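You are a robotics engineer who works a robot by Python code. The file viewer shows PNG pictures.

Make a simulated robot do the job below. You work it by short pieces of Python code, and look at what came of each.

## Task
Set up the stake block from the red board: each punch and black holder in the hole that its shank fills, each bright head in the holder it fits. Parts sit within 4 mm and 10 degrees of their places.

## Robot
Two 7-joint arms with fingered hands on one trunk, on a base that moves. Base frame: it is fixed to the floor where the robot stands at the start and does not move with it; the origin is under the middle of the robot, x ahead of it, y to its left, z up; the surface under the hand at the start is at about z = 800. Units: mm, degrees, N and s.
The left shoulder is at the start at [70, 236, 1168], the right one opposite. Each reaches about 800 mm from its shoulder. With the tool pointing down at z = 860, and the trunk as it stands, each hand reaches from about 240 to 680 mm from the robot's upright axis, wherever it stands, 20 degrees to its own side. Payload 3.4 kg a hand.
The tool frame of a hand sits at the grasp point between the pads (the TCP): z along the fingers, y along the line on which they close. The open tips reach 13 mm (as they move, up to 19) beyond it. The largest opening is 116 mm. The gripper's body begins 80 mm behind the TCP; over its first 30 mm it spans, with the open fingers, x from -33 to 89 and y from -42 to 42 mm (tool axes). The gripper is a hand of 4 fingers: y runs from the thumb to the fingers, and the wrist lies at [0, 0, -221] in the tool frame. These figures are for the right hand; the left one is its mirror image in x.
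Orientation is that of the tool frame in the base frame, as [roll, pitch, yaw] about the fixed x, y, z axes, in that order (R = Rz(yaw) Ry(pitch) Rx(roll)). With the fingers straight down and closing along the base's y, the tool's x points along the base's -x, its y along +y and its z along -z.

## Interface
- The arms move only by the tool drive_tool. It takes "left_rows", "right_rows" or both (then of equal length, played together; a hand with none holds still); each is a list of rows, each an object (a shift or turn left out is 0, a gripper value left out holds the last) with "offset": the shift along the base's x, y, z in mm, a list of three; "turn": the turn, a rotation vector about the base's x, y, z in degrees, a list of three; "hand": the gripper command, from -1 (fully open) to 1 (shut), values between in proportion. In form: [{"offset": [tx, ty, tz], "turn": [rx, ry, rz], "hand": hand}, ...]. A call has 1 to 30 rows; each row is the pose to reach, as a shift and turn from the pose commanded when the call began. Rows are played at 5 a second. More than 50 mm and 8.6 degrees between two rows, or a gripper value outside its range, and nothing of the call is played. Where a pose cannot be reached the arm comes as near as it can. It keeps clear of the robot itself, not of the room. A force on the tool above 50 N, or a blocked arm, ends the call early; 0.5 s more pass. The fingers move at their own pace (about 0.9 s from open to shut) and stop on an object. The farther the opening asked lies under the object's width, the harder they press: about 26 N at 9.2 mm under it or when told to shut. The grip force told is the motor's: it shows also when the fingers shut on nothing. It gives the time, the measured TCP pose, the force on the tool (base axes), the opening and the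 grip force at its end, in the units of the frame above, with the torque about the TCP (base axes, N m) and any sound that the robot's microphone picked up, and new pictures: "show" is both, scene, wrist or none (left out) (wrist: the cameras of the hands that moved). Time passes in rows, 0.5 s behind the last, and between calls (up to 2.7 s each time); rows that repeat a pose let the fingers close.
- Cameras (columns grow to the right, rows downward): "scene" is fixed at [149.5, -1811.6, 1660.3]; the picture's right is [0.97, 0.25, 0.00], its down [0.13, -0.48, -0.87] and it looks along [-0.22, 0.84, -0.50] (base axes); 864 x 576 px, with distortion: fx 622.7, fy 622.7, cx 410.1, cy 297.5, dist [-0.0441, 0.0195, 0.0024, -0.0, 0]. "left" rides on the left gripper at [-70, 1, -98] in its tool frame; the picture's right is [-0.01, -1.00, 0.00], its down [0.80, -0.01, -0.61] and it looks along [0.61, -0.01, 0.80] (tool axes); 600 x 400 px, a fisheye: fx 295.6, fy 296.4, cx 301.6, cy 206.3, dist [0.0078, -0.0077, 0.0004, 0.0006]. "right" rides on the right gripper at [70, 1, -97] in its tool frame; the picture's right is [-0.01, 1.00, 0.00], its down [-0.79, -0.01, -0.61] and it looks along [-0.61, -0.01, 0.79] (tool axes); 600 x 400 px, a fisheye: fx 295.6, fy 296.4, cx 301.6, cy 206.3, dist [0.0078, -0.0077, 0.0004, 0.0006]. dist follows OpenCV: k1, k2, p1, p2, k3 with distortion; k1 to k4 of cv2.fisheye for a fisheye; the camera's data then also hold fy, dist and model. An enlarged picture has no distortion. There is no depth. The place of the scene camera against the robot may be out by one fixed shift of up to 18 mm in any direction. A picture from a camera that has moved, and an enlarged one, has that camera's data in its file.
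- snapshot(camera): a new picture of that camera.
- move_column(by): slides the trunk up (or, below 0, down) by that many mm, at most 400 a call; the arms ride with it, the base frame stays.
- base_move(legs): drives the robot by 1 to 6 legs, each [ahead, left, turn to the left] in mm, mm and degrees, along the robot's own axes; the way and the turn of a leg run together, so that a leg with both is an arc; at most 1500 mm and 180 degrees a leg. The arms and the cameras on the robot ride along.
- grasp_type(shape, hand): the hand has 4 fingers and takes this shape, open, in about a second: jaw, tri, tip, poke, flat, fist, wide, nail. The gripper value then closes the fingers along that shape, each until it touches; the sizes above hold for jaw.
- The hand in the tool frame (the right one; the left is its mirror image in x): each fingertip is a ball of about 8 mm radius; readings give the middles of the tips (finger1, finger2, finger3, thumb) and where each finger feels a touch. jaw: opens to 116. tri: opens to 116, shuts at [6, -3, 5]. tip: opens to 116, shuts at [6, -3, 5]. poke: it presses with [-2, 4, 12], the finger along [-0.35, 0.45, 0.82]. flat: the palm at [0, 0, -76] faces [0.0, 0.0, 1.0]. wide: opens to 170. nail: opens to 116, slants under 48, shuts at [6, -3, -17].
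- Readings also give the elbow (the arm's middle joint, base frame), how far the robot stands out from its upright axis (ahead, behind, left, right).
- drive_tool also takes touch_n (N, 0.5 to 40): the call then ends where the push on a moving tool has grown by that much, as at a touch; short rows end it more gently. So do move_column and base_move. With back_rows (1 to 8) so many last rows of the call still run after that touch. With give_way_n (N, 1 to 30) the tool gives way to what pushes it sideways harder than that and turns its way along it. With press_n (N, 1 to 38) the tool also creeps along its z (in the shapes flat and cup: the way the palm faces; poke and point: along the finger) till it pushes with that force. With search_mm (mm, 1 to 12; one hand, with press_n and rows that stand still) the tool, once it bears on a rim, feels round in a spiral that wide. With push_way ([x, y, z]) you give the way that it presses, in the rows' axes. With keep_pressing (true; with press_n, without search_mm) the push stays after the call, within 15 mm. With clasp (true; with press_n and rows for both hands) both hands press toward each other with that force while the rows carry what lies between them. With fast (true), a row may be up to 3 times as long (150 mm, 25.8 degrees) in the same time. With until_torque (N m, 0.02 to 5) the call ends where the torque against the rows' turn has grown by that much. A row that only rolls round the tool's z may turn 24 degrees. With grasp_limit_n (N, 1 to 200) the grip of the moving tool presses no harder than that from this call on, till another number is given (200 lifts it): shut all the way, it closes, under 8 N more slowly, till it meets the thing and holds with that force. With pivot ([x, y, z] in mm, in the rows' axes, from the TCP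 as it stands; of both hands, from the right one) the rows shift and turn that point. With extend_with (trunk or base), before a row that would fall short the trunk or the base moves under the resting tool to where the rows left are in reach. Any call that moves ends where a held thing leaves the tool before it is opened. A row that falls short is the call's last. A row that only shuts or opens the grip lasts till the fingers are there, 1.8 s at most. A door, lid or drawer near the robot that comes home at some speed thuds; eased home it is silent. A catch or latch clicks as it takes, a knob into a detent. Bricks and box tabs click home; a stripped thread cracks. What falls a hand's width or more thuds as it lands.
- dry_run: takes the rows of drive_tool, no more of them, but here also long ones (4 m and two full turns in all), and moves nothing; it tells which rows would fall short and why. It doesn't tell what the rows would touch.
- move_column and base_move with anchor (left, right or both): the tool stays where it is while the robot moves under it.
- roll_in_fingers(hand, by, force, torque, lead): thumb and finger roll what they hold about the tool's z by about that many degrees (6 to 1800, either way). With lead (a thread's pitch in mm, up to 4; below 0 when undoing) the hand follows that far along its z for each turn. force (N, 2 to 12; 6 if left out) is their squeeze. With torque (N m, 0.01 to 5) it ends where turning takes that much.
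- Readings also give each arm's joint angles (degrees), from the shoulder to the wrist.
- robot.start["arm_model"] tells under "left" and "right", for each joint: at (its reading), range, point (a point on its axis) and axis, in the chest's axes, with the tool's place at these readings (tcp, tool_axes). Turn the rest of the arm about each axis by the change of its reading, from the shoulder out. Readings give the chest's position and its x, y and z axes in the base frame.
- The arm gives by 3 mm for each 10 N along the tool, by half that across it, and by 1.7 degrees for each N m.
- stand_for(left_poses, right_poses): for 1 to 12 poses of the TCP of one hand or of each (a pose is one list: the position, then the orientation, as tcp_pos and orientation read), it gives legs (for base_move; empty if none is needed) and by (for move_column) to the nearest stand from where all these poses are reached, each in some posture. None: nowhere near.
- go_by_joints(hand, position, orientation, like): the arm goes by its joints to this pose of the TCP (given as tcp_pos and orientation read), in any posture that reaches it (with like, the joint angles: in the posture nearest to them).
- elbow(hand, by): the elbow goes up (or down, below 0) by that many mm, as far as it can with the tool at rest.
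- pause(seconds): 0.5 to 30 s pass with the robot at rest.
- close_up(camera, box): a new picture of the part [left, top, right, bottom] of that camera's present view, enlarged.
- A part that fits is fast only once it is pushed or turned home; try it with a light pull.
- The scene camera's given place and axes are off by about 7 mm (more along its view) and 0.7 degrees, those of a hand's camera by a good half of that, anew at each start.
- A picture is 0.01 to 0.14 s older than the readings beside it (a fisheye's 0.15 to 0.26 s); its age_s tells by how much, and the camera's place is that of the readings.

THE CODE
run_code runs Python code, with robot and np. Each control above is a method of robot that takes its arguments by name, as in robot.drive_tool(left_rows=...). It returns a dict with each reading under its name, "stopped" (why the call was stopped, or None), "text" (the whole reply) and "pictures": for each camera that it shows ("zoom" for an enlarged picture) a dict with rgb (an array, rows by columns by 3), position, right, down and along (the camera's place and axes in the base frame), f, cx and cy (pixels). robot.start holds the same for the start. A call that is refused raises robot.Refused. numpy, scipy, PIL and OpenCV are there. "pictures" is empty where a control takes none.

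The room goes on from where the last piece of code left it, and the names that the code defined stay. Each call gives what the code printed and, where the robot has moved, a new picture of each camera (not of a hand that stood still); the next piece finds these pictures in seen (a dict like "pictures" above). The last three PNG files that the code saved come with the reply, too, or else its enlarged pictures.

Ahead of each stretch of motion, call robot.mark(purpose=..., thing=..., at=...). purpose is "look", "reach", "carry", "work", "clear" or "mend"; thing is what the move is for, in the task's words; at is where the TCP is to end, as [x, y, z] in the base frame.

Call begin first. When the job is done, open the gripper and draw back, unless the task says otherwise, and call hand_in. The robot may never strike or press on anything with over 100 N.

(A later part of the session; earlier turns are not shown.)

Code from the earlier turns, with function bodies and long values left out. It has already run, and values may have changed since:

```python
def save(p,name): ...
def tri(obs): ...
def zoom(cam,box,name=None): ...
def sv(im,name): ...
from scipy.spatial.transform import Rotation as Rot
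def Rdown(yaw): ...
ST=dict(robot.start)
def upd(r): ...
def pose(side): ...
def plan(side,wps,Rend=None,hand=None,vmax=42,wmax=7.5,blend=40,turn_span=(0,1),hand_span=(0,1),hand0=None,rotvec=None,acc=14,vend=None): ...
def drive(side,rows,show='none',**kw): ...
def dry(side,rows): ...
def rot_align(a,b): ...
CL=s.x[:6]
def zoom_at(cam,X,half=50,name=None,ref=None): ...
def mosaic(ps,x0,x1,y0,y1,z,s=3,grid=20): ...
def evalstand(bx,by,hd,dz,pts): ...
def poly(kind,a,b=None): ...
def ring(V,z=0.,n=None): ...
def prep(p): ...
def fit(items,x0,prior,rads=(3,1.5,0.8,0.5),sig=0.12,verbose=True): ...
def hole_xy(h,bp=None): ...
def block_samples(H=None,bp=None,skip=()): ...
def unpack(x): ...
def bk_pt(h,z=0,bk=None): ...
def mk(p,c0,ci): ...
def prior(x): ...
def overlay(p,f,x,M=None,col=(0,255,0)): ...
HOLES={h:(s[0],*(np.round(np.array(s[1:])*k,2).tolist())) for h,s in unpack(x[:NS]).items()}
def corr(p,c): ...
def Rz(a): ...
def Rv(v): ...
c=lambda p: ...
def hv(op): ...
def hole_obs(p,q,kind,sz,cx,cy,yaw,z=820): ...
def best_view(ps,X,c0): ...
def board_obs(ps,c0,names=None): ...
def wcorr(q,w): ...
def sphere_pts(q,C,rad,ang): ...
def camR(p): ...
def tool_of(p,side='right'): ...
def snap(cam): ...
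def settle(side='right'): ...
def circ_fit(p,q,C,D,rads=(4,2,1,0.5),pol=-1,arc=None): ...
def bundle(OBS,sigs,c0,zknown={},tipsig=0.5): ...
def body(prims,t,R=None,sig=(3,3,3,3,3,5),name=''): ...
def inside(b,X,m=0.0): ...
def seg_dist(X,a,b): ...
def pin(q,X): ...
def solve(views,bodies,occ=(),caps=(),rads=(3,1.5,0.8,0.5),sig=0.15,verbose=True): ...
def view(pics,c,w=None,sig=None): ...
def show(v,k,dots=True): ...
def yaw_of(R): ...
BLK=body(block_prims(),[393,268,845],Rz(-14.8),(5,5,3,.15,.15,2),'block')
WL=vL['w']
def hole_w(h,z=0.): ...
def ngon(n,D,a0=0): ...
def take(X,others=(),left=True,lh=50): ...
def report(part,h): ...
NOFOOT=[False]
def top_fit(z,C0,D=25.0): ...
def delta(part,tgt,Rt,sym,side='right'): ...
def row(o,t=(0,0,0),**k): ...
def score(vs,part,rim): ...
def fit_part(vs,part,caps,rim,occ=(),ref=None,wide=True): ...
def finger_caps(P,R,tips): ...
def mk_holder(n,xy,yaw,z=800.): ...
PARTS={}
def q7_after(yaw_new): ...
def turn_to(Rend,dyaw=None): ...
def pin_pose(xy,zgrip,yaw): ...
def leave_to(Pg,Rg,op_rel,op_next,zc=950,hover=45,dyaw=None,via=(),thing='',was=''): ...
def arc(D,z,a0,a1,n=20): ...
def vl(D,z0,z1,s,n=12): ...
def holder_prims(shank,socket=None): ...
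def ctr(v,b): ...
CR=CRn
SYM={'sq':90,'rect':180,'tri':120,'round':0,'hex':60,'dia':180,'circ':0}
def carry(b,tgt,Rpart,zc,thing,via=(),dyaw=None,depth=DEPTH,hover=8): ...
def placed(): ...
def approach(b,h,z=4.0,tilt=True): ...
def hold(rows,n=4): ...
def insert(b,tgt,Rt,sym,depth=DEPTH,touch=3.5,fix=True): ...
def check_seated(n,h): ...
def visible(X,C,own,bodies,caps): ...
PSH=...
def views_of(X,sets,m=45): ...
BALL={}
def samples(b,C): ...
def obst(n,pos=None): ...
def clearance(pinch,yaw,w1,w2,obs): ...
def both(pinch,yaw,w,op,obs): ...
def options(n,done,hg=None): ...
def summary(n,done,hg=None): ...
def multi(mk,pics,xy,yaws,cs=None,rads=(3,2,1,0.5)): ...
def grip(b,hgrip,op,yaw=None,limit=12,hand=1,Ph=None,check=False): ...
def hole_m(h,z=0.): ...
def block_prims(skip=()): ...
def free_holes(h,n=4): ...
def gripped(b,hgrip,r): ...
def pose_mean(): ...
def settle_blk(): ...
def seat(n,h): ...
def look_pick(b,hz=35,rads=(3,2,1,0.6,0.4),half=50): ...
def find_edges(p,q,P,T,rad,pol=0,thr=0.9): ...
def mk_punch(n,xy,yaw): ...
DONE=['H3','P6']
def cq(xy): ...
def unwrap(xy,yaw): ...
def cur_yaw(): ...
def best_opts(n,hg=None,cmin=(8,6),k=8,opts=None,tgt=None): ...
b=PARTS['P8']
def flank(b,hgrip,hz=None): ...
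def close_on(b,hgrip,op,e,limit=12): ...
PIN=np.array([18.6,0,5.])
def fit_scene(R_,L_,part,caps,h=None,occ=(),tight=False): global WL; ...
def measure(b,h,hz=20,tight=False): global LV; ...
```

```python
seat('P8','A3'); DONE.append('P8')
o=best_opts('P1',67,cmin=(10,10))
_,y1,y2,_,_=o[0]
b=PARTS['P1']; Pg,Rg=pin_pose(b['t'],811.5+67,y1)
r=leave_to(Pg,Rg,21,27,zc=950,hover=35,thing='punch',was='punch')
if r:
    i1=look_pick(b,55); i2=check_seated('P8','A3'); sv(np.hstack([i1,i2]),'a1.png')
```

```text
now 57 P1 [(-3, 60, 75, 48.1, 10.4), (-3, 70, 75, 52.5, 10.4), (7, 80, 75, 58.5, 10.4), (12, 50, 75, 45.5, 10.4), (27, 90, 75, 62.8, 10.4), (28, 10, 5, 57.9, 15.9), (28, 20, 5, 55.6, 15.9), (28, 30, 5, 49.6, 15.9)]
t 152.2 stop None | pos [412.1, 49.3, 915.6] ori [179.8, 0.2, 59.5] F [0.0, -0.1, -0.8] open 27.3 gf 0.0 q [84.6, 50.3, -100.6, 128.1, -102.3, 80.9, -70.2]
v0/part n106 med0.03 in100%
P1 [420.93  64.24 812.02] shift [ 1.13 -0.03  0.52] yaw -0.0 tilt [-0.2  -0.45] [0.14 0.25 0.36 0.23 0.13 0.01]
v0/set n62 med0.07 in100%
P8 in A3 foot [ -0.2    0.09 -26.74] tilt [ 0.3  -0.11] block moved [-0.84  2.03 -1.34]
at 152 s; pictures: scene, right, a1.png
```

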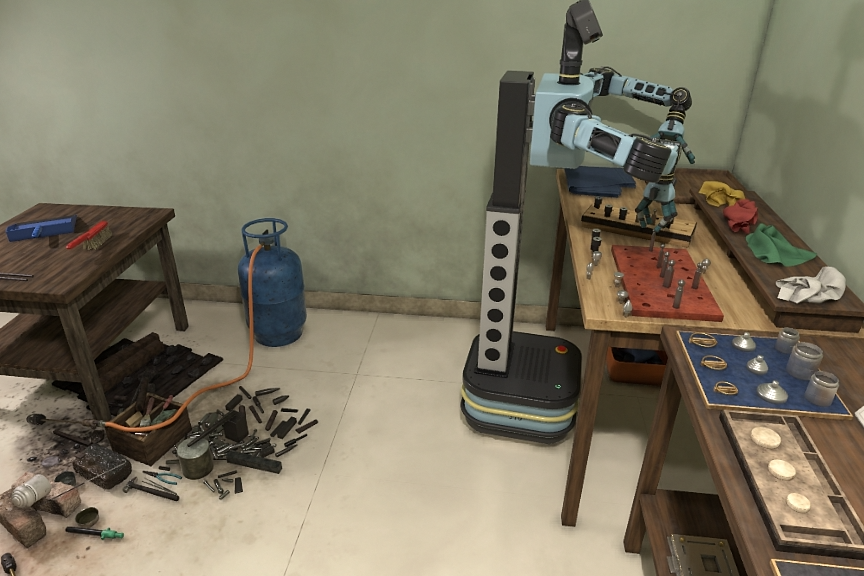

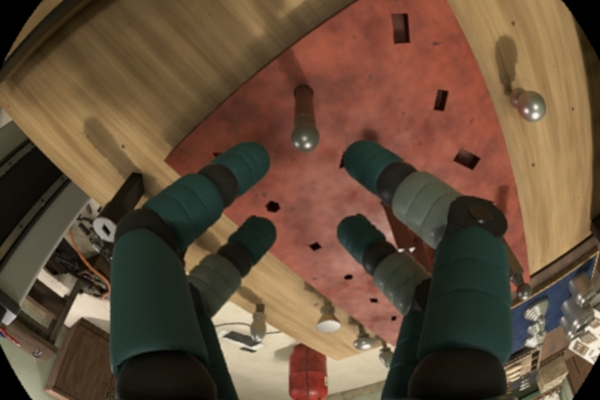

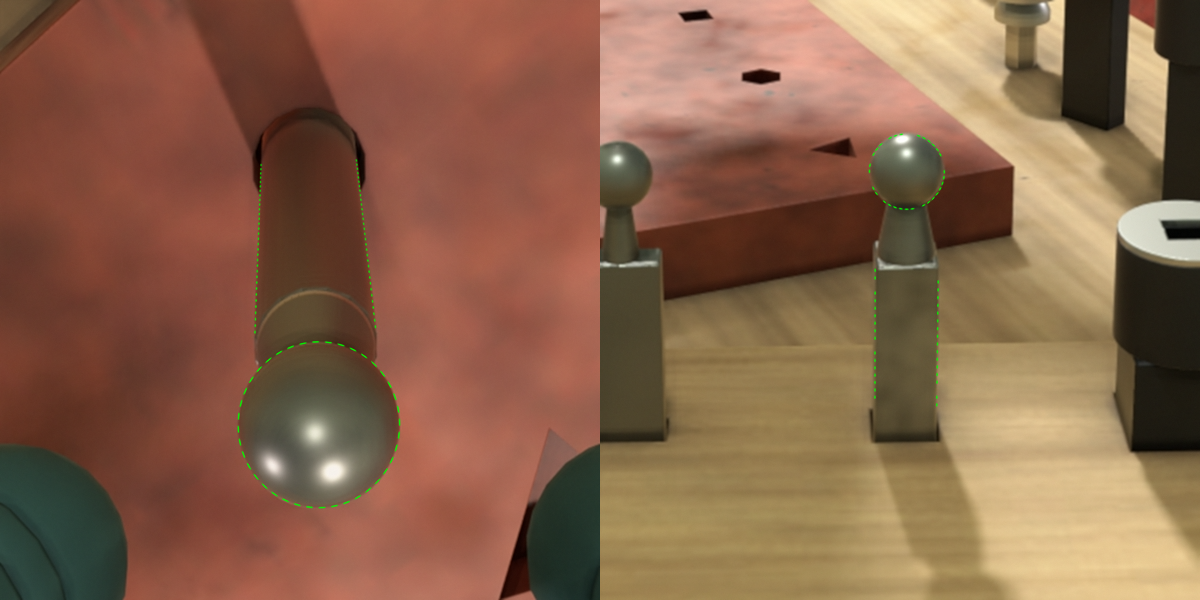

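```python
q=corr(snap('right'),CR); V9={k:zoom_at('right',X,50,ref=q) for k,X in dict(hF=(560,-22,825),hC=(320,-165,825),hB=(240,-140,825),H1=(253,60,835)).items()}
r=grip(b,67,27,yaw=y1,Ph=Pg+[0,0,35],check=True); e=flank(b,67)
if np.linalg.norm(e)<3:
    r=close_on(b,67,27,e*[1,0.5,0.5] if abs(e[0])>0.8 else e*0)
    b['b0']=25
    r=carry(b,hole_m('B3'),Rz(y2-y1+yaw_of(b['R'])),995,'punch')
    if r: print(r['right_fingertips'],r.get('right_touch')); e=measure(b,'B3')
```

```text
hover lag [ 1.34 -0.05 -2.66]
t 153.3 stop None | pos [410.8, 48.4, 882.9] ori [-179.9, 0.0, 60.0] F [-0.5, 0.4, 0.2] open 27.3 gf 0.1 q [81.0, 49.7, -103.1, 125.8, -106.8, 77.4, -71.3]
v0/part n105 med0.02 in100%
off the pinch point (tool) [ 0.04 -0.24 -0.54] yaw -0.0 z 813.1605382453921
t 155.5 stop None | pos [410.9, 48.6, 883.0] ori [-179.9, -0.1, 60.0] F [-0.3, 0.8, 0.8] open 3.1 gf 11.6 q [81.0, 49.6, -103.1, 125.8, -106.9, 77.4, -71.2]
tips [[19.7, 9.3, 5.2], [-19.1, 4.9, 2.0], [-18.9, -5.9, 3.0], [17.9, -9.0, 3.9]] touch [[18.8, 4.4, 5.5], None, None, [18.9, -5.1, 4.8]]
t 158.9 stop None | pos [396.1, 280.1, 921.0] ori [179.8, 0.2, 75.1] F [0.0, 0.6, 0.0] open 1.8 gf 5.5 q [86.6, 1.0, -99.4, 97.9, -95.0, 81.1, -67.6]
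[[19.7, 9.3, 5.2], [-19.6, 6.5, 4.5], [-18.6, -6.1, 4.3], [17.5, -10.6, 5.4]] [[18.6, 4.1, 5.8], None, None, [19.1, -5.4, 6.0]]
scores [201, 206, 201, 145, 203, 194, 197, 204, 197, 160, 202]
v0/block n91 med0.04 in100% | v0/part n105 med0.03 in99% | v1/block n185 med0.04 in100% | v1/part n105 med0.06 in100%
foot-hole (block axes) [0.58 2.02 5.08] tilt [-1.22 -0.99] yaw 30.1 sd [0.02 0.06 0.08 0.05 0.03 0.01] | block [391.55 266.5  844.26] -14.86
in hand [21.13  0.8  71.49] lean [-0.98 -1.22]
at 159 s; pictures: scene, right, a1.png
```

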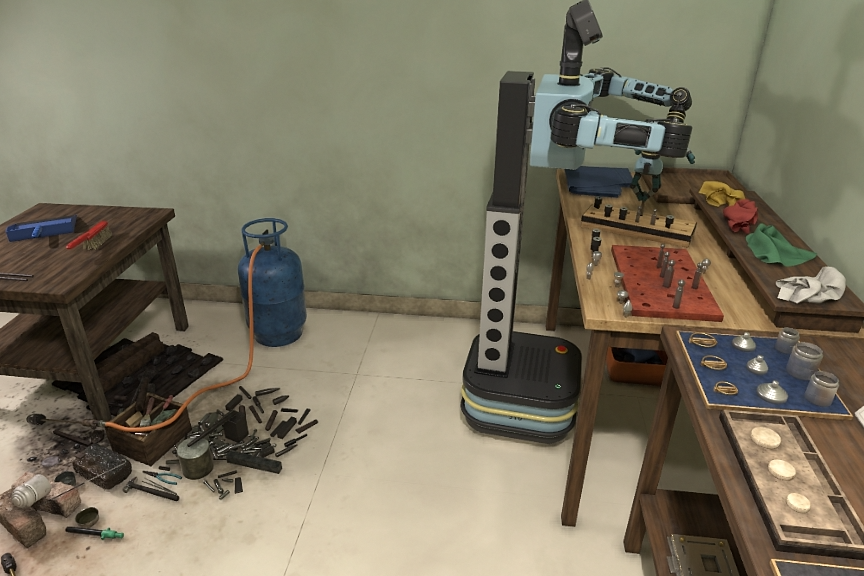

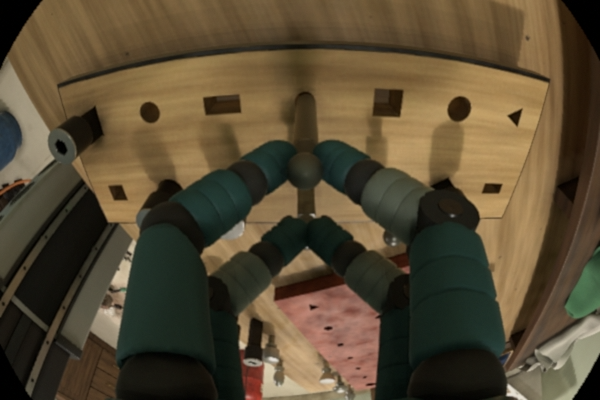

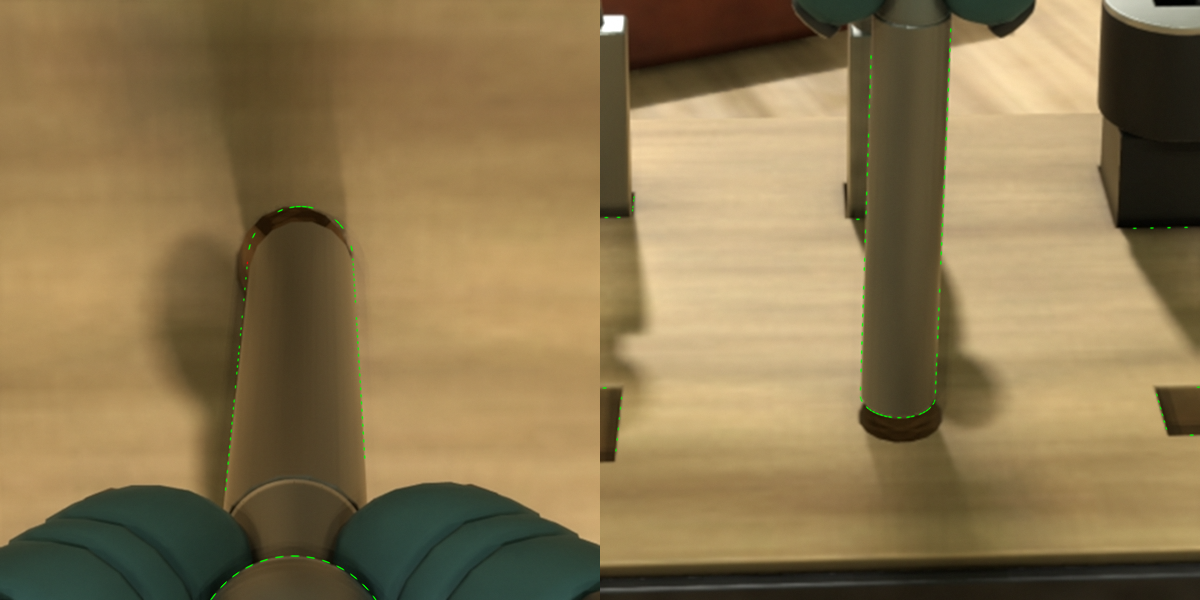

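```python
def fit_part(vs,part,caps,rim,occ=(),ref=None,wide=True):
    t0,R0=part['t'].copy(),part['R'].copy(); best=None
    rays=[(v['q'][0]['position']-t0)/np.linalg.norm(v['q'][0]['position']-t0) for v in vs]
    NOFOOT[0]=True; solve(vs,[part],occ=occ,caps=caps,rads=(3,2,1.2,0.8),verbose=False); NOFOOT[0]=False
    t1,R1=part['t'].copy(),part['R'].copy(); out=[]; Ln=part.get('zc',65)
    trials=[(t1,R1,np.zeros(3)),(t0,R0,np.zeros(3))]+[(t1,R1,rays[-1]*s) for s in(-2.7,-1.8,-.9,.9,1.8,2.7)]+[(t1,R1,rays[0]*s) for s in(-2,-1,1,2)]+[(t1,R1,np.array([0,0,s])) for s in(-1.2,1.2)]+[(t0,R0,rays[-1]*s) for s in(-1.2,1.2)]
    for tb,Rb,d in trials:
        part['t']=tb+d; part['R']=rot_align(Rb[:,2],Rb[:,2]*Ln-d*[1,1,0])@Rb
        solve(vs,[part],occ=occ,caps=caps,rads=(0.6,0.45,0.35),verbose=False)
        s=score(vs,part,rim); out.append(int(s))
        if best is None or s>best[0]: best=(s,part['t'].copy(),part['R'].copy())
    part['t'],part['R']=best[1],best[2]; print('scores',out)
e=measure(b,'B3')
```

```text
scores [188, 184, 165, 168, 183, 191, 193, 188, 139, 176, 195, 140, 155, 155, 172, 194]
v0/block n60 med0.03 in100% | v0/part n102 med0.03 in100% | v1/block n183 med0.04 in100% | v1/part n107 med0.06 in100%
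foot-hole (block axes) [0.58 1.97 4.96] tilt [-1.21 -1.04] yaw 30.07 sd [0.02 0.06 0.09 0.05 0.03 0.01] | block [391.59 266.53 844.38] -14.83
in hand [21.13  0.8  71.52] lean [-0.98 -1.25]
at 159 s; pictures: a1.png
```

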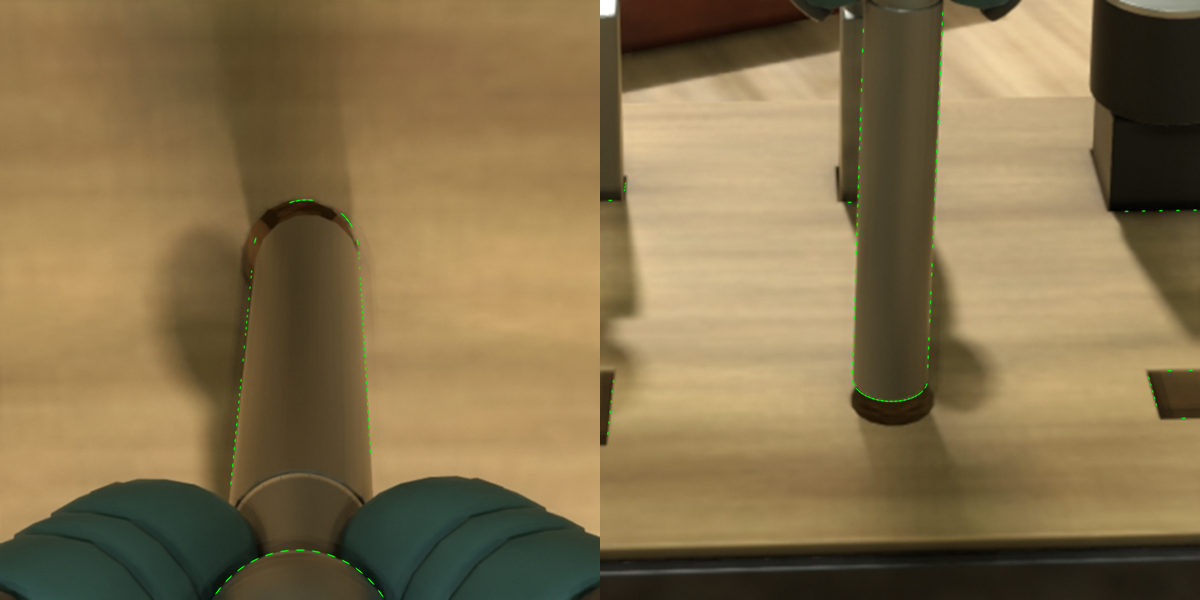

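```python
vR,vL=LV; vL['sig']=None; P,R=pose('right'); caps=finger_caps(P,R,ST['right_fingertips'])
ray=(vL['q'][0]['position']-b['t']); ray/=np.linalg.norm(ray)
for Ds in (10.85,10.6,10.4):
    s=body([('cyl',Ds,0.,58.,1)],b['t']-2.1*ray,np.eye(3),(2,2,2,1.5,1.5,.01),'part'); s['R']=rot_align(np.array([0,0,1.]),b['t']+b['R'][:,2]*76-s['t'])
    solve([vR,vL],[s],caps=caps,rads=(0.6,0.45,0.35)); print(Ds,BLK['R'].T@(s['t']-hole_w('B3')),np.degrees((BLK['R'].T@s['R'])[:2,2]),score([vR,vL],s,None))
i1=np.hstack([show(vR,0),show(vL,0)[::-1,::-1]])
sp=body([('sph',13.,0.)],b['t']+b['R'][:,2]*76.5,np.eye(3),(3,3,3,.01,.01,.01),'ball'); solve([vR,vL],[sp],rads=(1,0.5,0.3))
print('ball from foot',BLK['R'].T@(sp['t']-s['t']))
sv(np.vstack([i1,np.hstack([show(vR,1),show(vL,1)[::-1,::-1]])]),'a1.png')
```

```text
v0/part n85 med0.03 in100% | v1/part n78 med0.06 in100%
10.85 [0.6  0.12 3.83] [-1.16  1.36] 154
v0/part n82 med0.03 in100% | v1/part n70 med0.07 in96%
10.6 [0.56 0.27 3.94] [-1.08  2.67] 138
v0/part n85 med0.06 in100% | v1/part n70 med0.06 in94%
10.4 [0.64 0.41 4.04] [-1.17  3.69] 142
v0/ball n40 med0.04 in100% | v1/ball n27 med0.04 in100%
ball from foot [-1.7   0.19 77.38]
at 159 s; pictures: a1.png
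```

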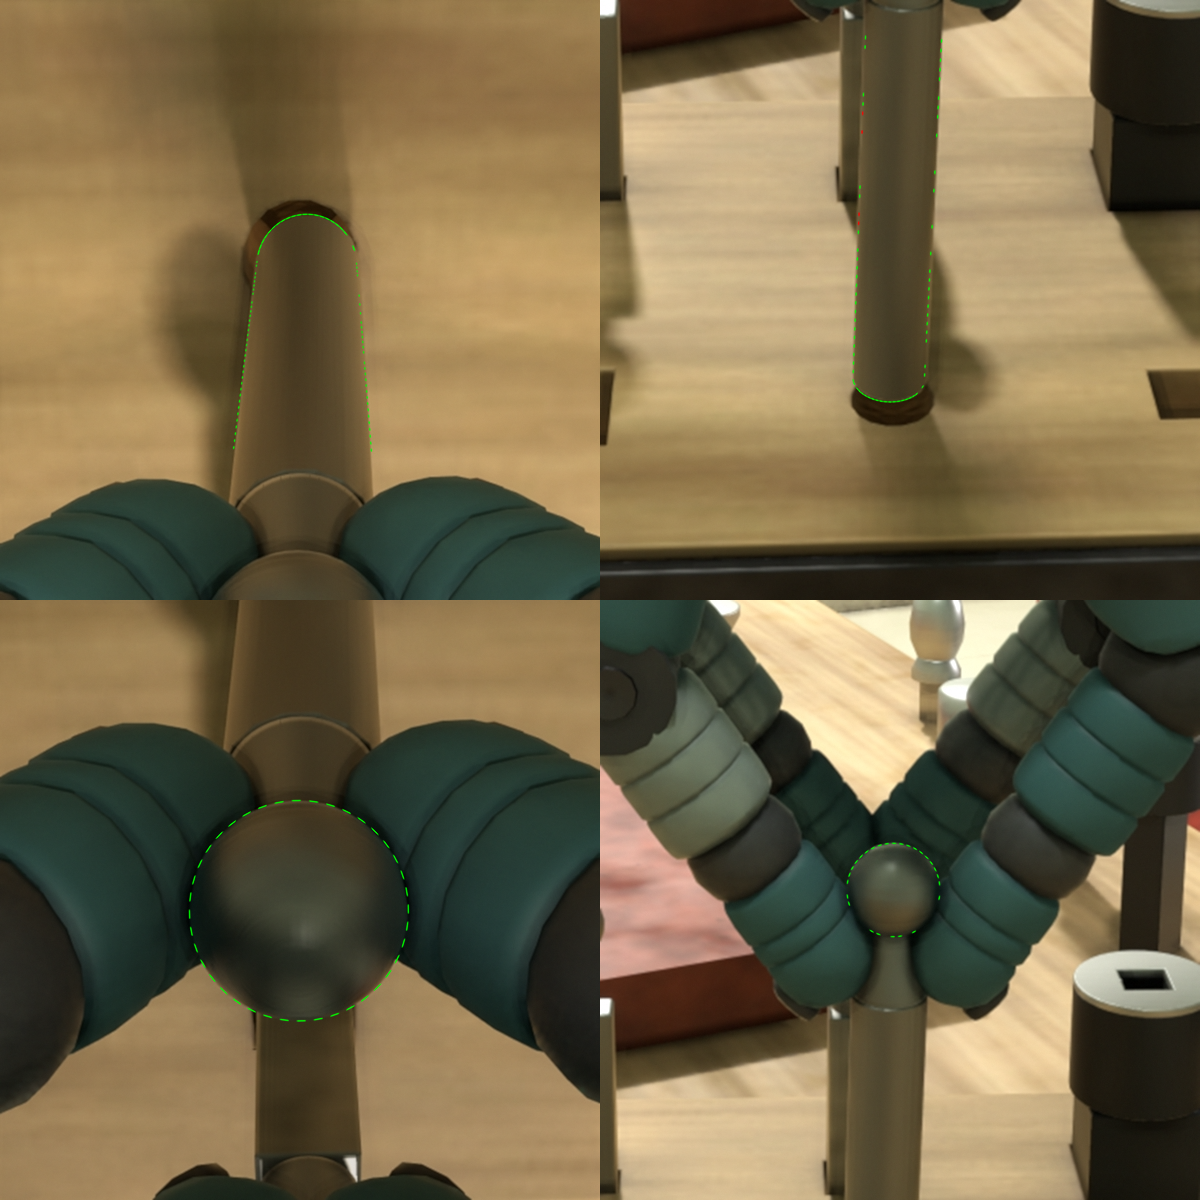

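```python
def mk_punch(n,xy,yaw):
    s=PSH[n]; X,D=BALL[n]; zc=71+D/2
    pr=[('cyl',s[1],0.,61.,1)] if s[0]=='round' else [('prism',poly(*s),0.,61.)]
    pr+=[('occ',min(s[1:])*(0.5 if s[0]=='tri' else 0.9),61.,72.),('sph',D,zc)]
    b=body(pr,[xy[0],xy[1],810.6],Rz(yaw),(3,3,1,1,1,8 if s[0]!='round' else .01),'part'); b['id']=n; b['zmin']=10; b['D']=D; b['zc']=zc; return b
def holder_prims(shank,socket=None):
    shank=shank[:3]+(45.7,)+shank[4:]
    return [shank,('cyl',24.9,45.7,65.1),('ring',poly('circ',24.8),65.3,-1)]
for n in PSH:
    o_=PARTS[n]; nb_=mk_punch(n,o_['t'],0); o_['prims'],o_['zc']=nb_['prims'],nb_['zc']
    if n not in DONE and n!='P1': o_['t'][2]=810.6
for n in ('H3','H4','H5','H6'): PARTS[n]['prims']=mk_holder(n,(0,0),0)['prims']
t_=hole_w('B3')+BLK['R']@np.array([0.6,0.12,3.83]); Rb=rot_align(np.array([0,0,1.]),sp['t']-t_)@Rz(yaw_of(b['R']))
b['inh']=(R.T@(t_-P),R.T@Rb); e=measure(b,'B3')
```

```text
scores [193, 193, 163, 197, 197, 171, 170, 155, 142, 197, 193, 153, 158, 172, 196, 168]
v0/block n89 med0.05 in100% | v0/part n117 med0.05 in100% | v1/block n180 med0.05 in100% | v1/part n99 med0.06 in100%
foot-hole (block axes) [0.59 0.22 3.88] tilt [-1.28  0.2 ] yaw 30.08 sd [0.02 0.05 0.07 0.04 0.03 0.01] | block [391.58 266.48 844.33] -14.86
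in hand [19.34  0.82 72.68] lean [ 0.32 -1.26]
at 159 s; pictures: a1.png
```

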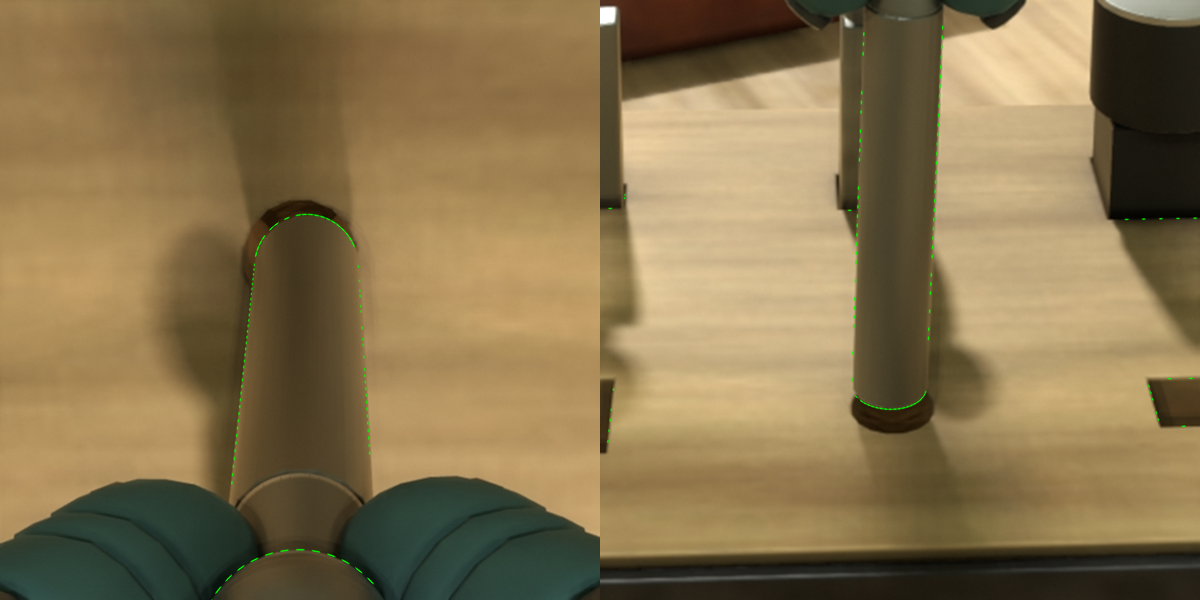

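```python
r=approach(b,'B3',3.5); e=measure(b,'B3',tight=True)
if np.hypot(e[0],e[1])<1.6: r=insert(b,hole_w('B3'),BLK['R'],0)
```

```text
move [ 0.88 -0.72 -0.44] [0.52 1.18 0.  ]
t 160.2 stop None | pos [398.2, 278.3, 920.9] ori [-178.8, -0.2, 75.1] F [-0.3, -0.2, -0.5] open 2.3 gf 5.5 q [86.2, 2.0, -99.0, 97.6, -94.1, 80.8, -68.9]
v0/block n86 med0.03 in100% | v0/part n101 med0.05 in100% | v1/block n180 med0.04 in100% | v1/part n92 med0.06 in99%
foot-hole (block axes) [ 0.82 -0.5   4.47] tilt [ 0.46 -0.13] yaw 30.04 sd [0.02 0.04 0.07 0.04 0.03 0.01] | block [392.19 267.66 844.63] -14.94
in hand [19.37  0.37 72.61] lean [ 0.32 -0.83]
t 161.9 stop stopped in row 7 (right hand): the held thing left the tool; the commanded pose is now the measured one | pos [397.8, 278.7, 916.1] ori [-178.8, -0.2, 75.1] F [0.5, 0.2, 0.7] open 0.6 gf 7.2 q [85.7, 1.7, -99.5, 97.2, -94.7, 80.3, -68.9]
rows 16 foot depth -1.6 touch None
at 162 s; pictures: scene, right, a1.png
```

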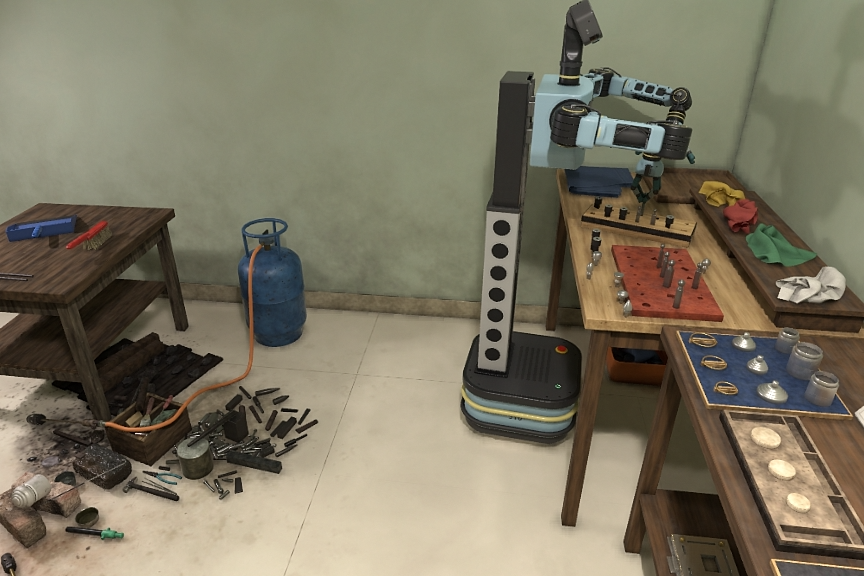

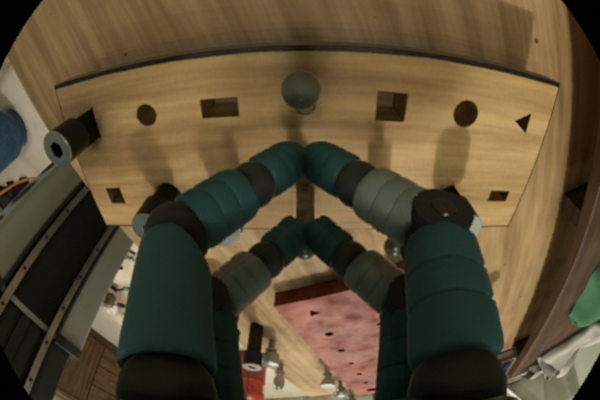

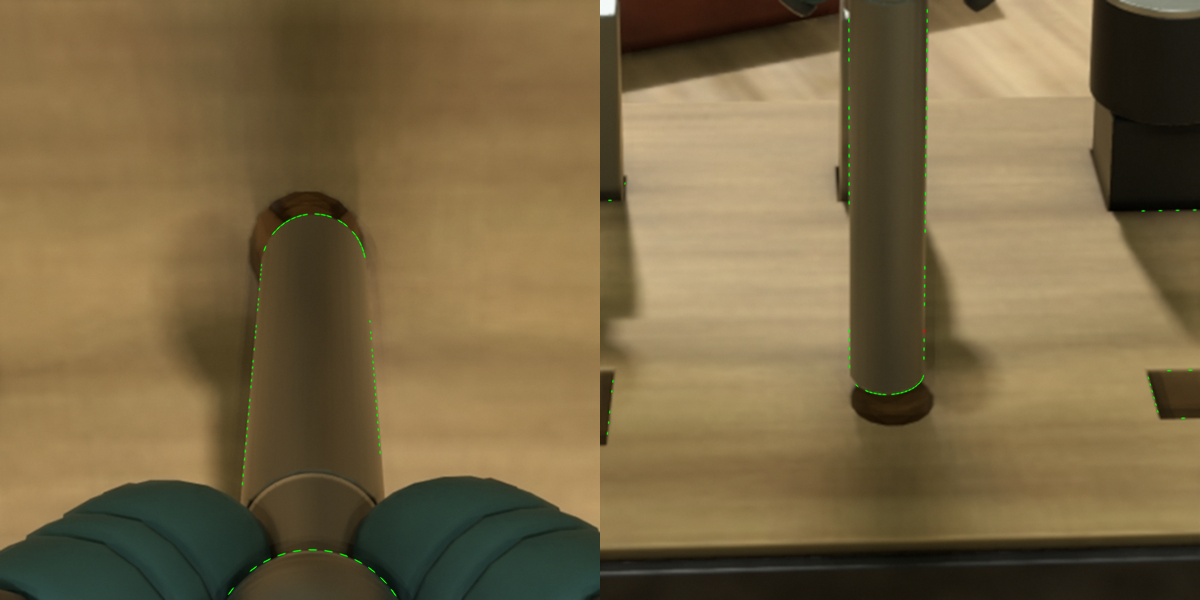

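```python
print(r['text'])
r=upd(robot.pause(seconds=0.5)); print(r['text'])
pl=snap('left'); pr=snap('right')
zl=zoom('left',[210,40,400,230]); zs=zoom('scene',[580,160,700,240])
sv(np.hstack([zl['rgb'][::-1,::-1],np.pad(pr['rgb'],((0,200),(0,0),(0,0)))]),'a1.png'); save(zs,'a2.png')
```

```text
time_s: 161.9
left_tcp_pos: [459.6, 459.5, 1000.4]
left_orientation: [-179.9, -35.3, -107.9]
left_contact_force: [-0.3, 0.1, 0.6]
left_ft_torque: [0.0, 0.0, 0.0]
left_opening: 167.6
left_gripper_force: 0.0
left_shape: wide
left_fingertips: [[-18.9, 94.3, -13.8], [18.5, 91.7, -11.9], [18.8, -94.5, -12.7], [-19.2, -92.7, -12.1]]
left_joint angles: [85.7, 78.5, -90.6, 105.1, -57.0, 81.2, 4.5]
left_elbow: [213.4, 691.0, 1209.4]
right_tcp_pos: [397.8, 278.7, 916.1]
right_orientation: [-178.8, -0.2, 75.1]
right_contact_force: [0.5, 0.2, 0.7]
right_ft_torque: [0.01, 0.0, -0.01]
right_opening: 0.6
right_gripper_force: 7.2
right_shape: tip
right_fingertips: [[18.5, 5.3, 3.8], [-19.6, 6.5, 4.5], [-18.6, -6.1, 4.3], [18.4, -7.3, 3.9]]
right_joint angles: [85.7, 1.7, -99.5, 97.2, -94.7, 80.3, -68.9]
right_elbow: [400.0, -23.0, 1187.9]
right joints allow a turn about the tool's z of: [240.0, -100.0]
trunk travel left (down, up): [-720.0, 220.0]
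robot x, y, heading: [58.9, 189.0, -0.3]
stands out: [507.0, 263.0, 562.0, 291.0]
chest position: [63.1, 193.4, 1212.4]
chest axes: [[1.0, -0.0003, -0.0025], [0.0003, 1.0, -0.0017], [0.0025, 0.0017, 1.0]]
stopped in row 7 (right hand): the held thing left the tool; the commanded pose is now the measured one
time_s: 162.4
left_tcp_pos: [459.6, 459.5, 1000.4]
left_orientation: [-179.9, -35.3, -107.9]
left_contact_force: [0.1, 0.5, 0.2]
left_mean force: [-0.46, 0.42, 0.27]
left_ft_torque: [0.02, 0.04, -0.04]
left_opening: 167.6
left_gripper_force: 0.0
left_shape: wide
left_fingertips: [[-18.9, 94.3, -13.8], [18.5, 91.7, -11.9], [18.8, -94.5, -12.7], [-19.2, -92.7, -12.1]]
left_joint angles: [85.7, 78.5, -90.6, 105.1, -57.0, 81.2, 4.5]
left_elbow: [213.4, 691.0, 1209.4]
right_tcp_pos: [397.9, 278.7, 916.4]
right_orientation: [-178.8, -0.2, 75.1]
right_contact_force: [-1.1, -0.2, 0.5]
right_mean force: [0.22, 0.17, -0.31]
right_ft_torque: [-0.02, 0.0, 0.01]
right_opening: 0.6
right_gripper_force: 12.7
right_shape: tip
right_fingertips: [[19.0, 3.9, 2.5], [-19.4, 5.2, 4.3], [-18.9, -5.6, 4.3], [18.1, -6.8, 2.6]]
right_joint angles: [85.7, 1.7, -99.5, 97.2, -94.6, 80.3, -68.9]
right_elbow: [400.0, -23.0, 1187.9]
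trunk travel left (down, up): [-720.0, 220.0]
robot x, y, heading: [58.9, 189.0, -0.3]
stands out: [507.0, 263.0, 562.0, 291.0]
chest position: [63.1, 193.4, 1212.4]
chest axes: [[1.0, -0.0003, -0.0025], [0.0003, 1.0, -0.0017], [0.0025, 0.0017, 1.0]]
at 162 s; pictures: scene, a1.png, a2.png
```

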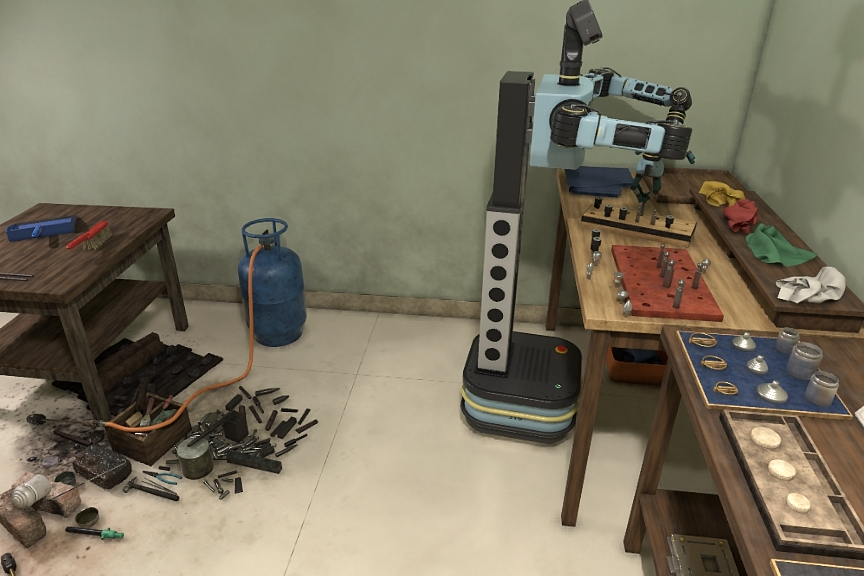

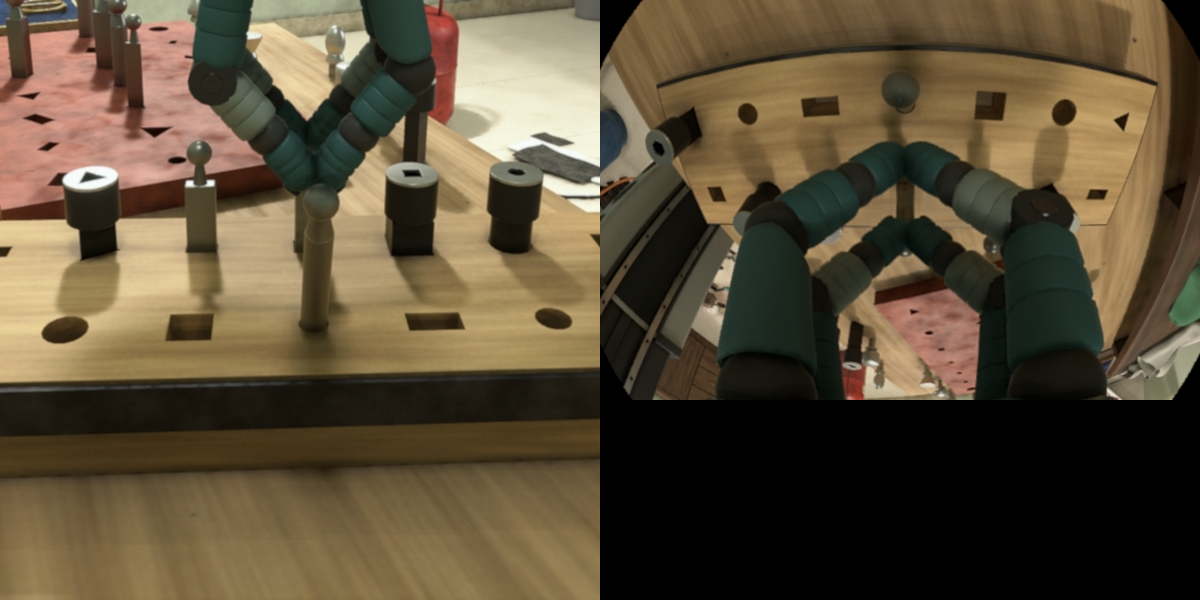

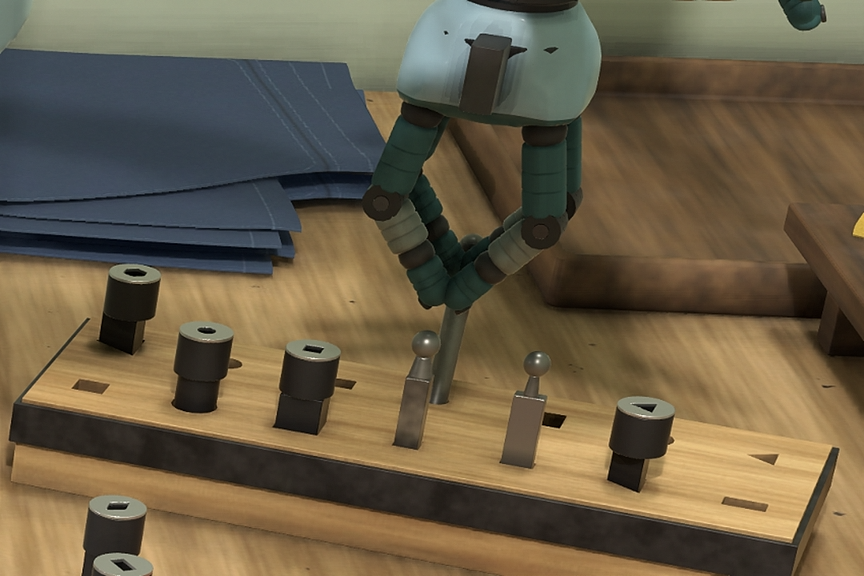

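```python
settle(); P,R=pose('right'); caps=finger_caps(P,R,ST['right_fingertips'])
R_,_=take(hole_w('B3',25)+BLK['R'][:,1]*10,[hole_w(k) for k in('B2','B4','B1','B5')],left=False)
ql=wcorr(corr(snap('left'),CL),WL); L_=[zoom_at('left',hole_w('B3',35)+BLK['R'][:,1]*12,50,ref=ql)]+[zoom_at('left',(hole_w('A%d'%k)+hole_w('B%d'%k))/2,55,ref=ql) for k in(1,3,5)]
BLK['prims']=block_prims(['B3']); BLK['sig']=np.array([4,4,1.5,.15,.15,2]); vR=view(R_,CR); vL=view(L_,CL,WL,(3,3,3,.3,.3,.3))
solve([vR,vL],[BLK],occ=placed(),caps=caps,rads=(5,3,2,1,0.5)); WL=vL['w']; vL['sig']=None
X,e=tri([(corr(pr,CR),300.5,91),(wcorr(corr(zl,CL),WL),599-320,599-202)]); print(X,e)
sp=body([('sph',13.,0.)],X,np.eye(3),(3,3,3,.01,.01,.01),'ball'); solve([vR,vL],[sp],rads=(2,1,0.5,0.3))
d=sp['t']-hole_w('B3'); print('ball from hole',BLK['R'].T@d,np.linalg.norm(d),'lean',np.degrees(np.arccos(d[2]/np.linalg.norm(d))))
sv(np.hstack([show(vR,0),show(vL,0)[::-1,::-1]]),'a1.png')
```

```text
v0/block n95 med0.04 in100% | v1/block n198 med0.04 in100%
[407.4  322.86 912.29] [0.14690084440090487, 0.14690084440092438]
v0/ball n36 med0.03 in100% | v1/ball n39 med0.04 in97%
ball from hole [-0.35 26.77 68.54] 73.5790408753321 lean 21.562107229874655
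at 162 s; pictures: a1.png
```

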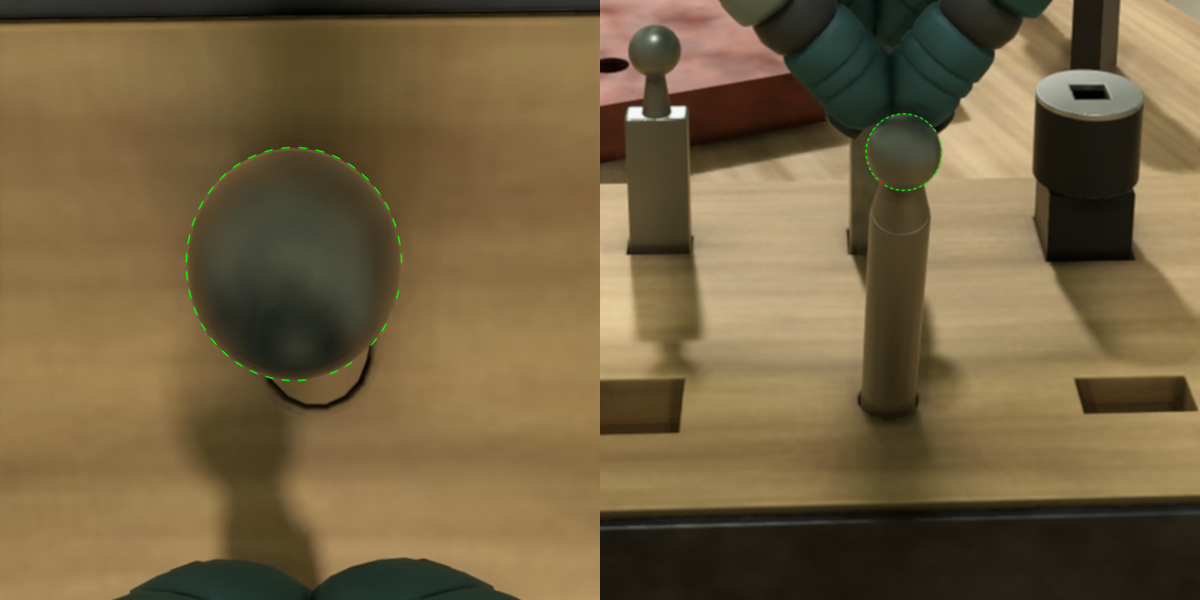

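```python
ax=d/np.linalg.norm(d); Rl=rot_align(np.array([0,0,1.]),ax)
b['t']=sp['t']-ax*77.5; b['R']=Rl.copy(); b['zmin']=12
Rg=Rl@Rdown(75.1); Pg=b['t']+ax*53-Rg@PIN; print(P,Pg)
rows=plan('right',[Pg],Rg,vmax=9,wmax=5,acc=4,hand=hv(30))
rows=[row([0,0,0],hand=hv(30))]+rows; dry('right',rows)
robot.mark(purpose='mend',thing='punch',at=[float(v) for v in Pg])
r=drive('right',hold(rows))
settle(); P,R=pose('right'); caps=finger_caps(P,R,ST['right_fingertips'])
def two_view(b,h,X):
    global WL
    P,R=pose('right'); caps=finger_caps(P,R,ST['right_fingertips'])
    R_,_=take(b['t']+b['R'][:,2]*25,[b['t']+b['R'][:,2]*77]+[hole_w(k) for k in free_holes(h)],left=False)
    ql=wcorr(corr(snap('left'),CL),WL); L_=[zoom_at('left',X,50,ref=ql)]+[zoom_at('left',(hole_w('A%d'%k)+hole_w('B%d'%k))/2,55,ref=ql) for k in(1,3,5)]
    t0=BLK['t'].copy(); BLK['prims']=block_prims([h]); BLK['sig']=np.array([4,4,1.5,.15,.15,2]); vR=view(R_,CR); vL=view(L_,CL,WL,(3,3,3,.3,.3,.3))
    solve([vR,vL],[BLK],occ=placed()+[b],caps=caps,rads=(5,3,2,1,0.5)); WL=vL['w']; vL['sig']=None
    b['t']=b['t']+BLK['t']-t0; b['sig']=np.array([1,1,1,1.5,1.5,.01]); b['piv']=0
    solve([vR,vL],[b],caps=caps,rads=(2,1,0.5,0.35)); report(b,h); sv(np.hstack([show(vR,0),show(vR,1),show(vL,0)[::-1,::-1]]),'a1.png')
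    return R.T@(b['t']+b['R'][:,2]*53-P)-PIN
e=two_view(b,'B3',hole_w('B3',35)+BLK['R'][:,1]*12); print(e)
```

```text
[397.54 277.91 915.62] [401.37 299.81 901.29]
every row is in reach
right fingertips at the last pose, as now bent (base frame): [[409.0, 316.0, 892.0], [401.0, 281.0, 905.0], [391.0, 284.0, 905.0], [398.0, 318.0, 892.0]]
t 165.7 stop None | pos [400.5, 301.2, 902.0] ori [179.5, 21.2, 74.6] F [0.0, -0.6, 0.1] open 30.2 gf 0.1 q [83.4, -22.3, -104.3, 63.3, -86.5, 97.5, -78.5]
v0/block n78 med0.04 in96% | v1/block n185 med0.04 in100%
v0/part n101 med0.02 in100% | v1/part n87 med0.05 in99%
foot-hole (block axes) [-0.01 -0.31 -4.29] tilt [-0.23 19.52] yaw 14.09 sd [0.08 0.23 0.23 0.26 0.09 0.01] | block [392.8  269.4  844.97] -14.89
[-0.26  0.53  0.54]
at 166 s; pictures: scene, right, a1.png
```

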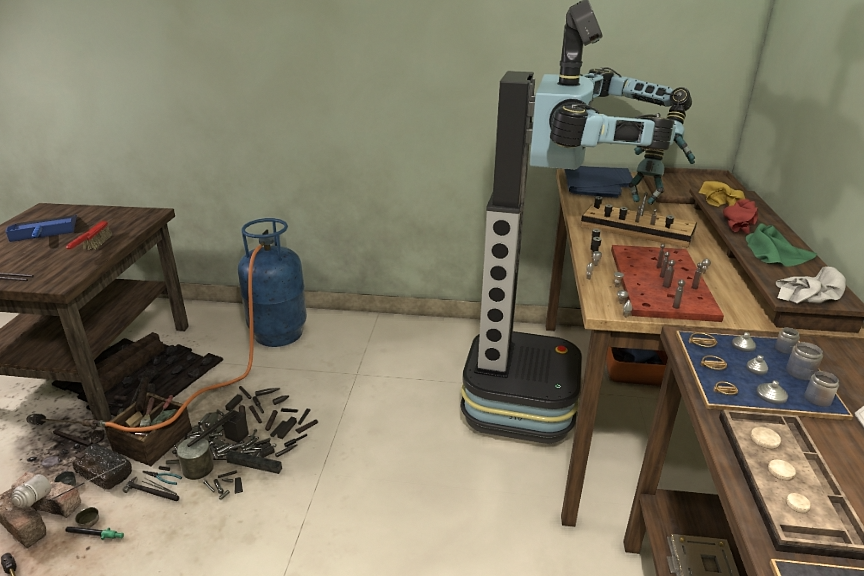

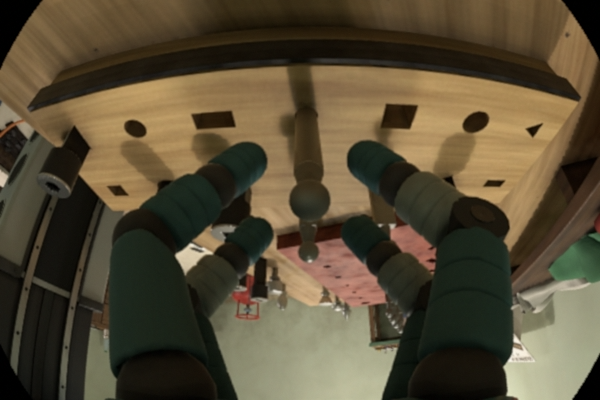

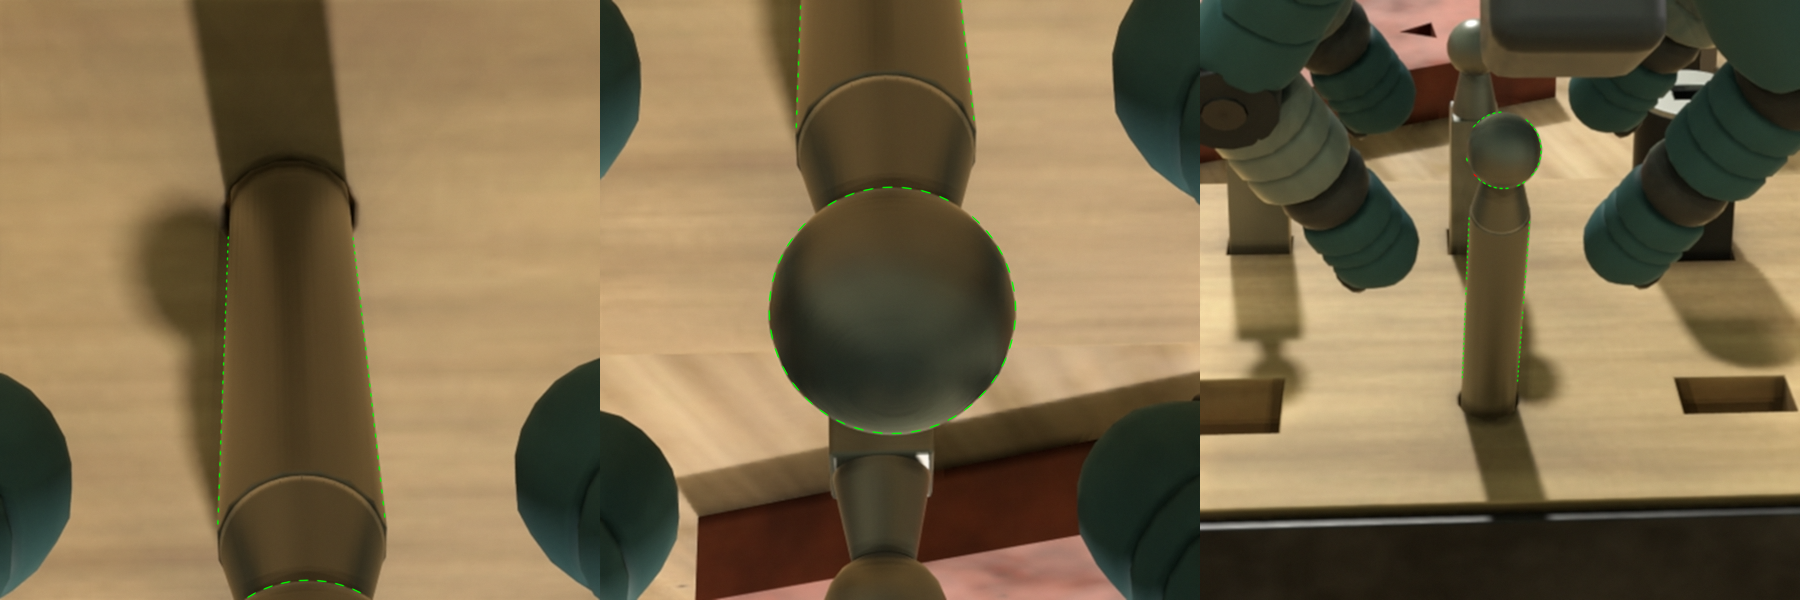

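```python
r=drive('right',[row([0,0,0],hand=hv(20)),row([0,0,0],hand=1),row([0,0,0],hand=1)],grasp_limit_n=7.5); print(r['right_fingertips'],r.get('right_touch'))
tch=r.get('right_touch')
if tch and tch[0] and tch[3]:
    Cm=hole_w('B3',-1.0); rv=Rot.from_matrix(rot_align(b['R'][:,2],BLK['R'][:,2])).as_rotvec(degrees=True); rows=[]
    for f_,s_ in((.1,0),(.25,.2),(.42,.7),(.6,1.5),(.77,2.6),(.9,3.8),(1,5.2),(1,7)):
        Rk=Rv(rv*f_); rows.append(row(Cm+Rk@(P-Cm)-s_*(Rk@b['R'][:,2])-P,rv*f_))
    r=drive('right',hold(rows,2),touch_n=5); print(r['right_fingertips'],r.get('right_touch'))
    b['inh']=(R.T@(b['t']-P),R.T@b['R'])
```

```text
t 167.6 stop None | pos [400.4, 300.7, 901.8] ori [179.4, 21.7, 74.4] F [-0.5, 0.3, -1.0] open 4.6 gf 7.0 q [83.4, -22.7, -104.5, 62.7, -86.5, 97.9, -78.6]
[[19.3, 11.3, 4.9], [-18.1, 6.6, 3.9], [-18.8, -6.8, 3.9], [18.2, -11.9, 5.2]] [[19.2, 5.0, 5.0], None, None, [18.8, -6.4, 5.0]]
t 169.9 stop None | pos [396.0, 281.5, 891.5] ori [179.7, 1.8, 74.9] F [-0.9, -0.7, 0.2] open 5.0 gf 7.0 q [84.6, -1.4, -102.9, 94.1, -96.2, 79.4, -68.1]
[[19.3, 11.3, 4.9], [-18.8, 4.7, 4.4], [-19.0, -6.0, 3.7], [19.4, -11.1, 4.2]] [[19.5, 4.9, 4.8], None, None, [18.8, -5.7, 3.7]]
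at 170 s; pictures: scene, right
```

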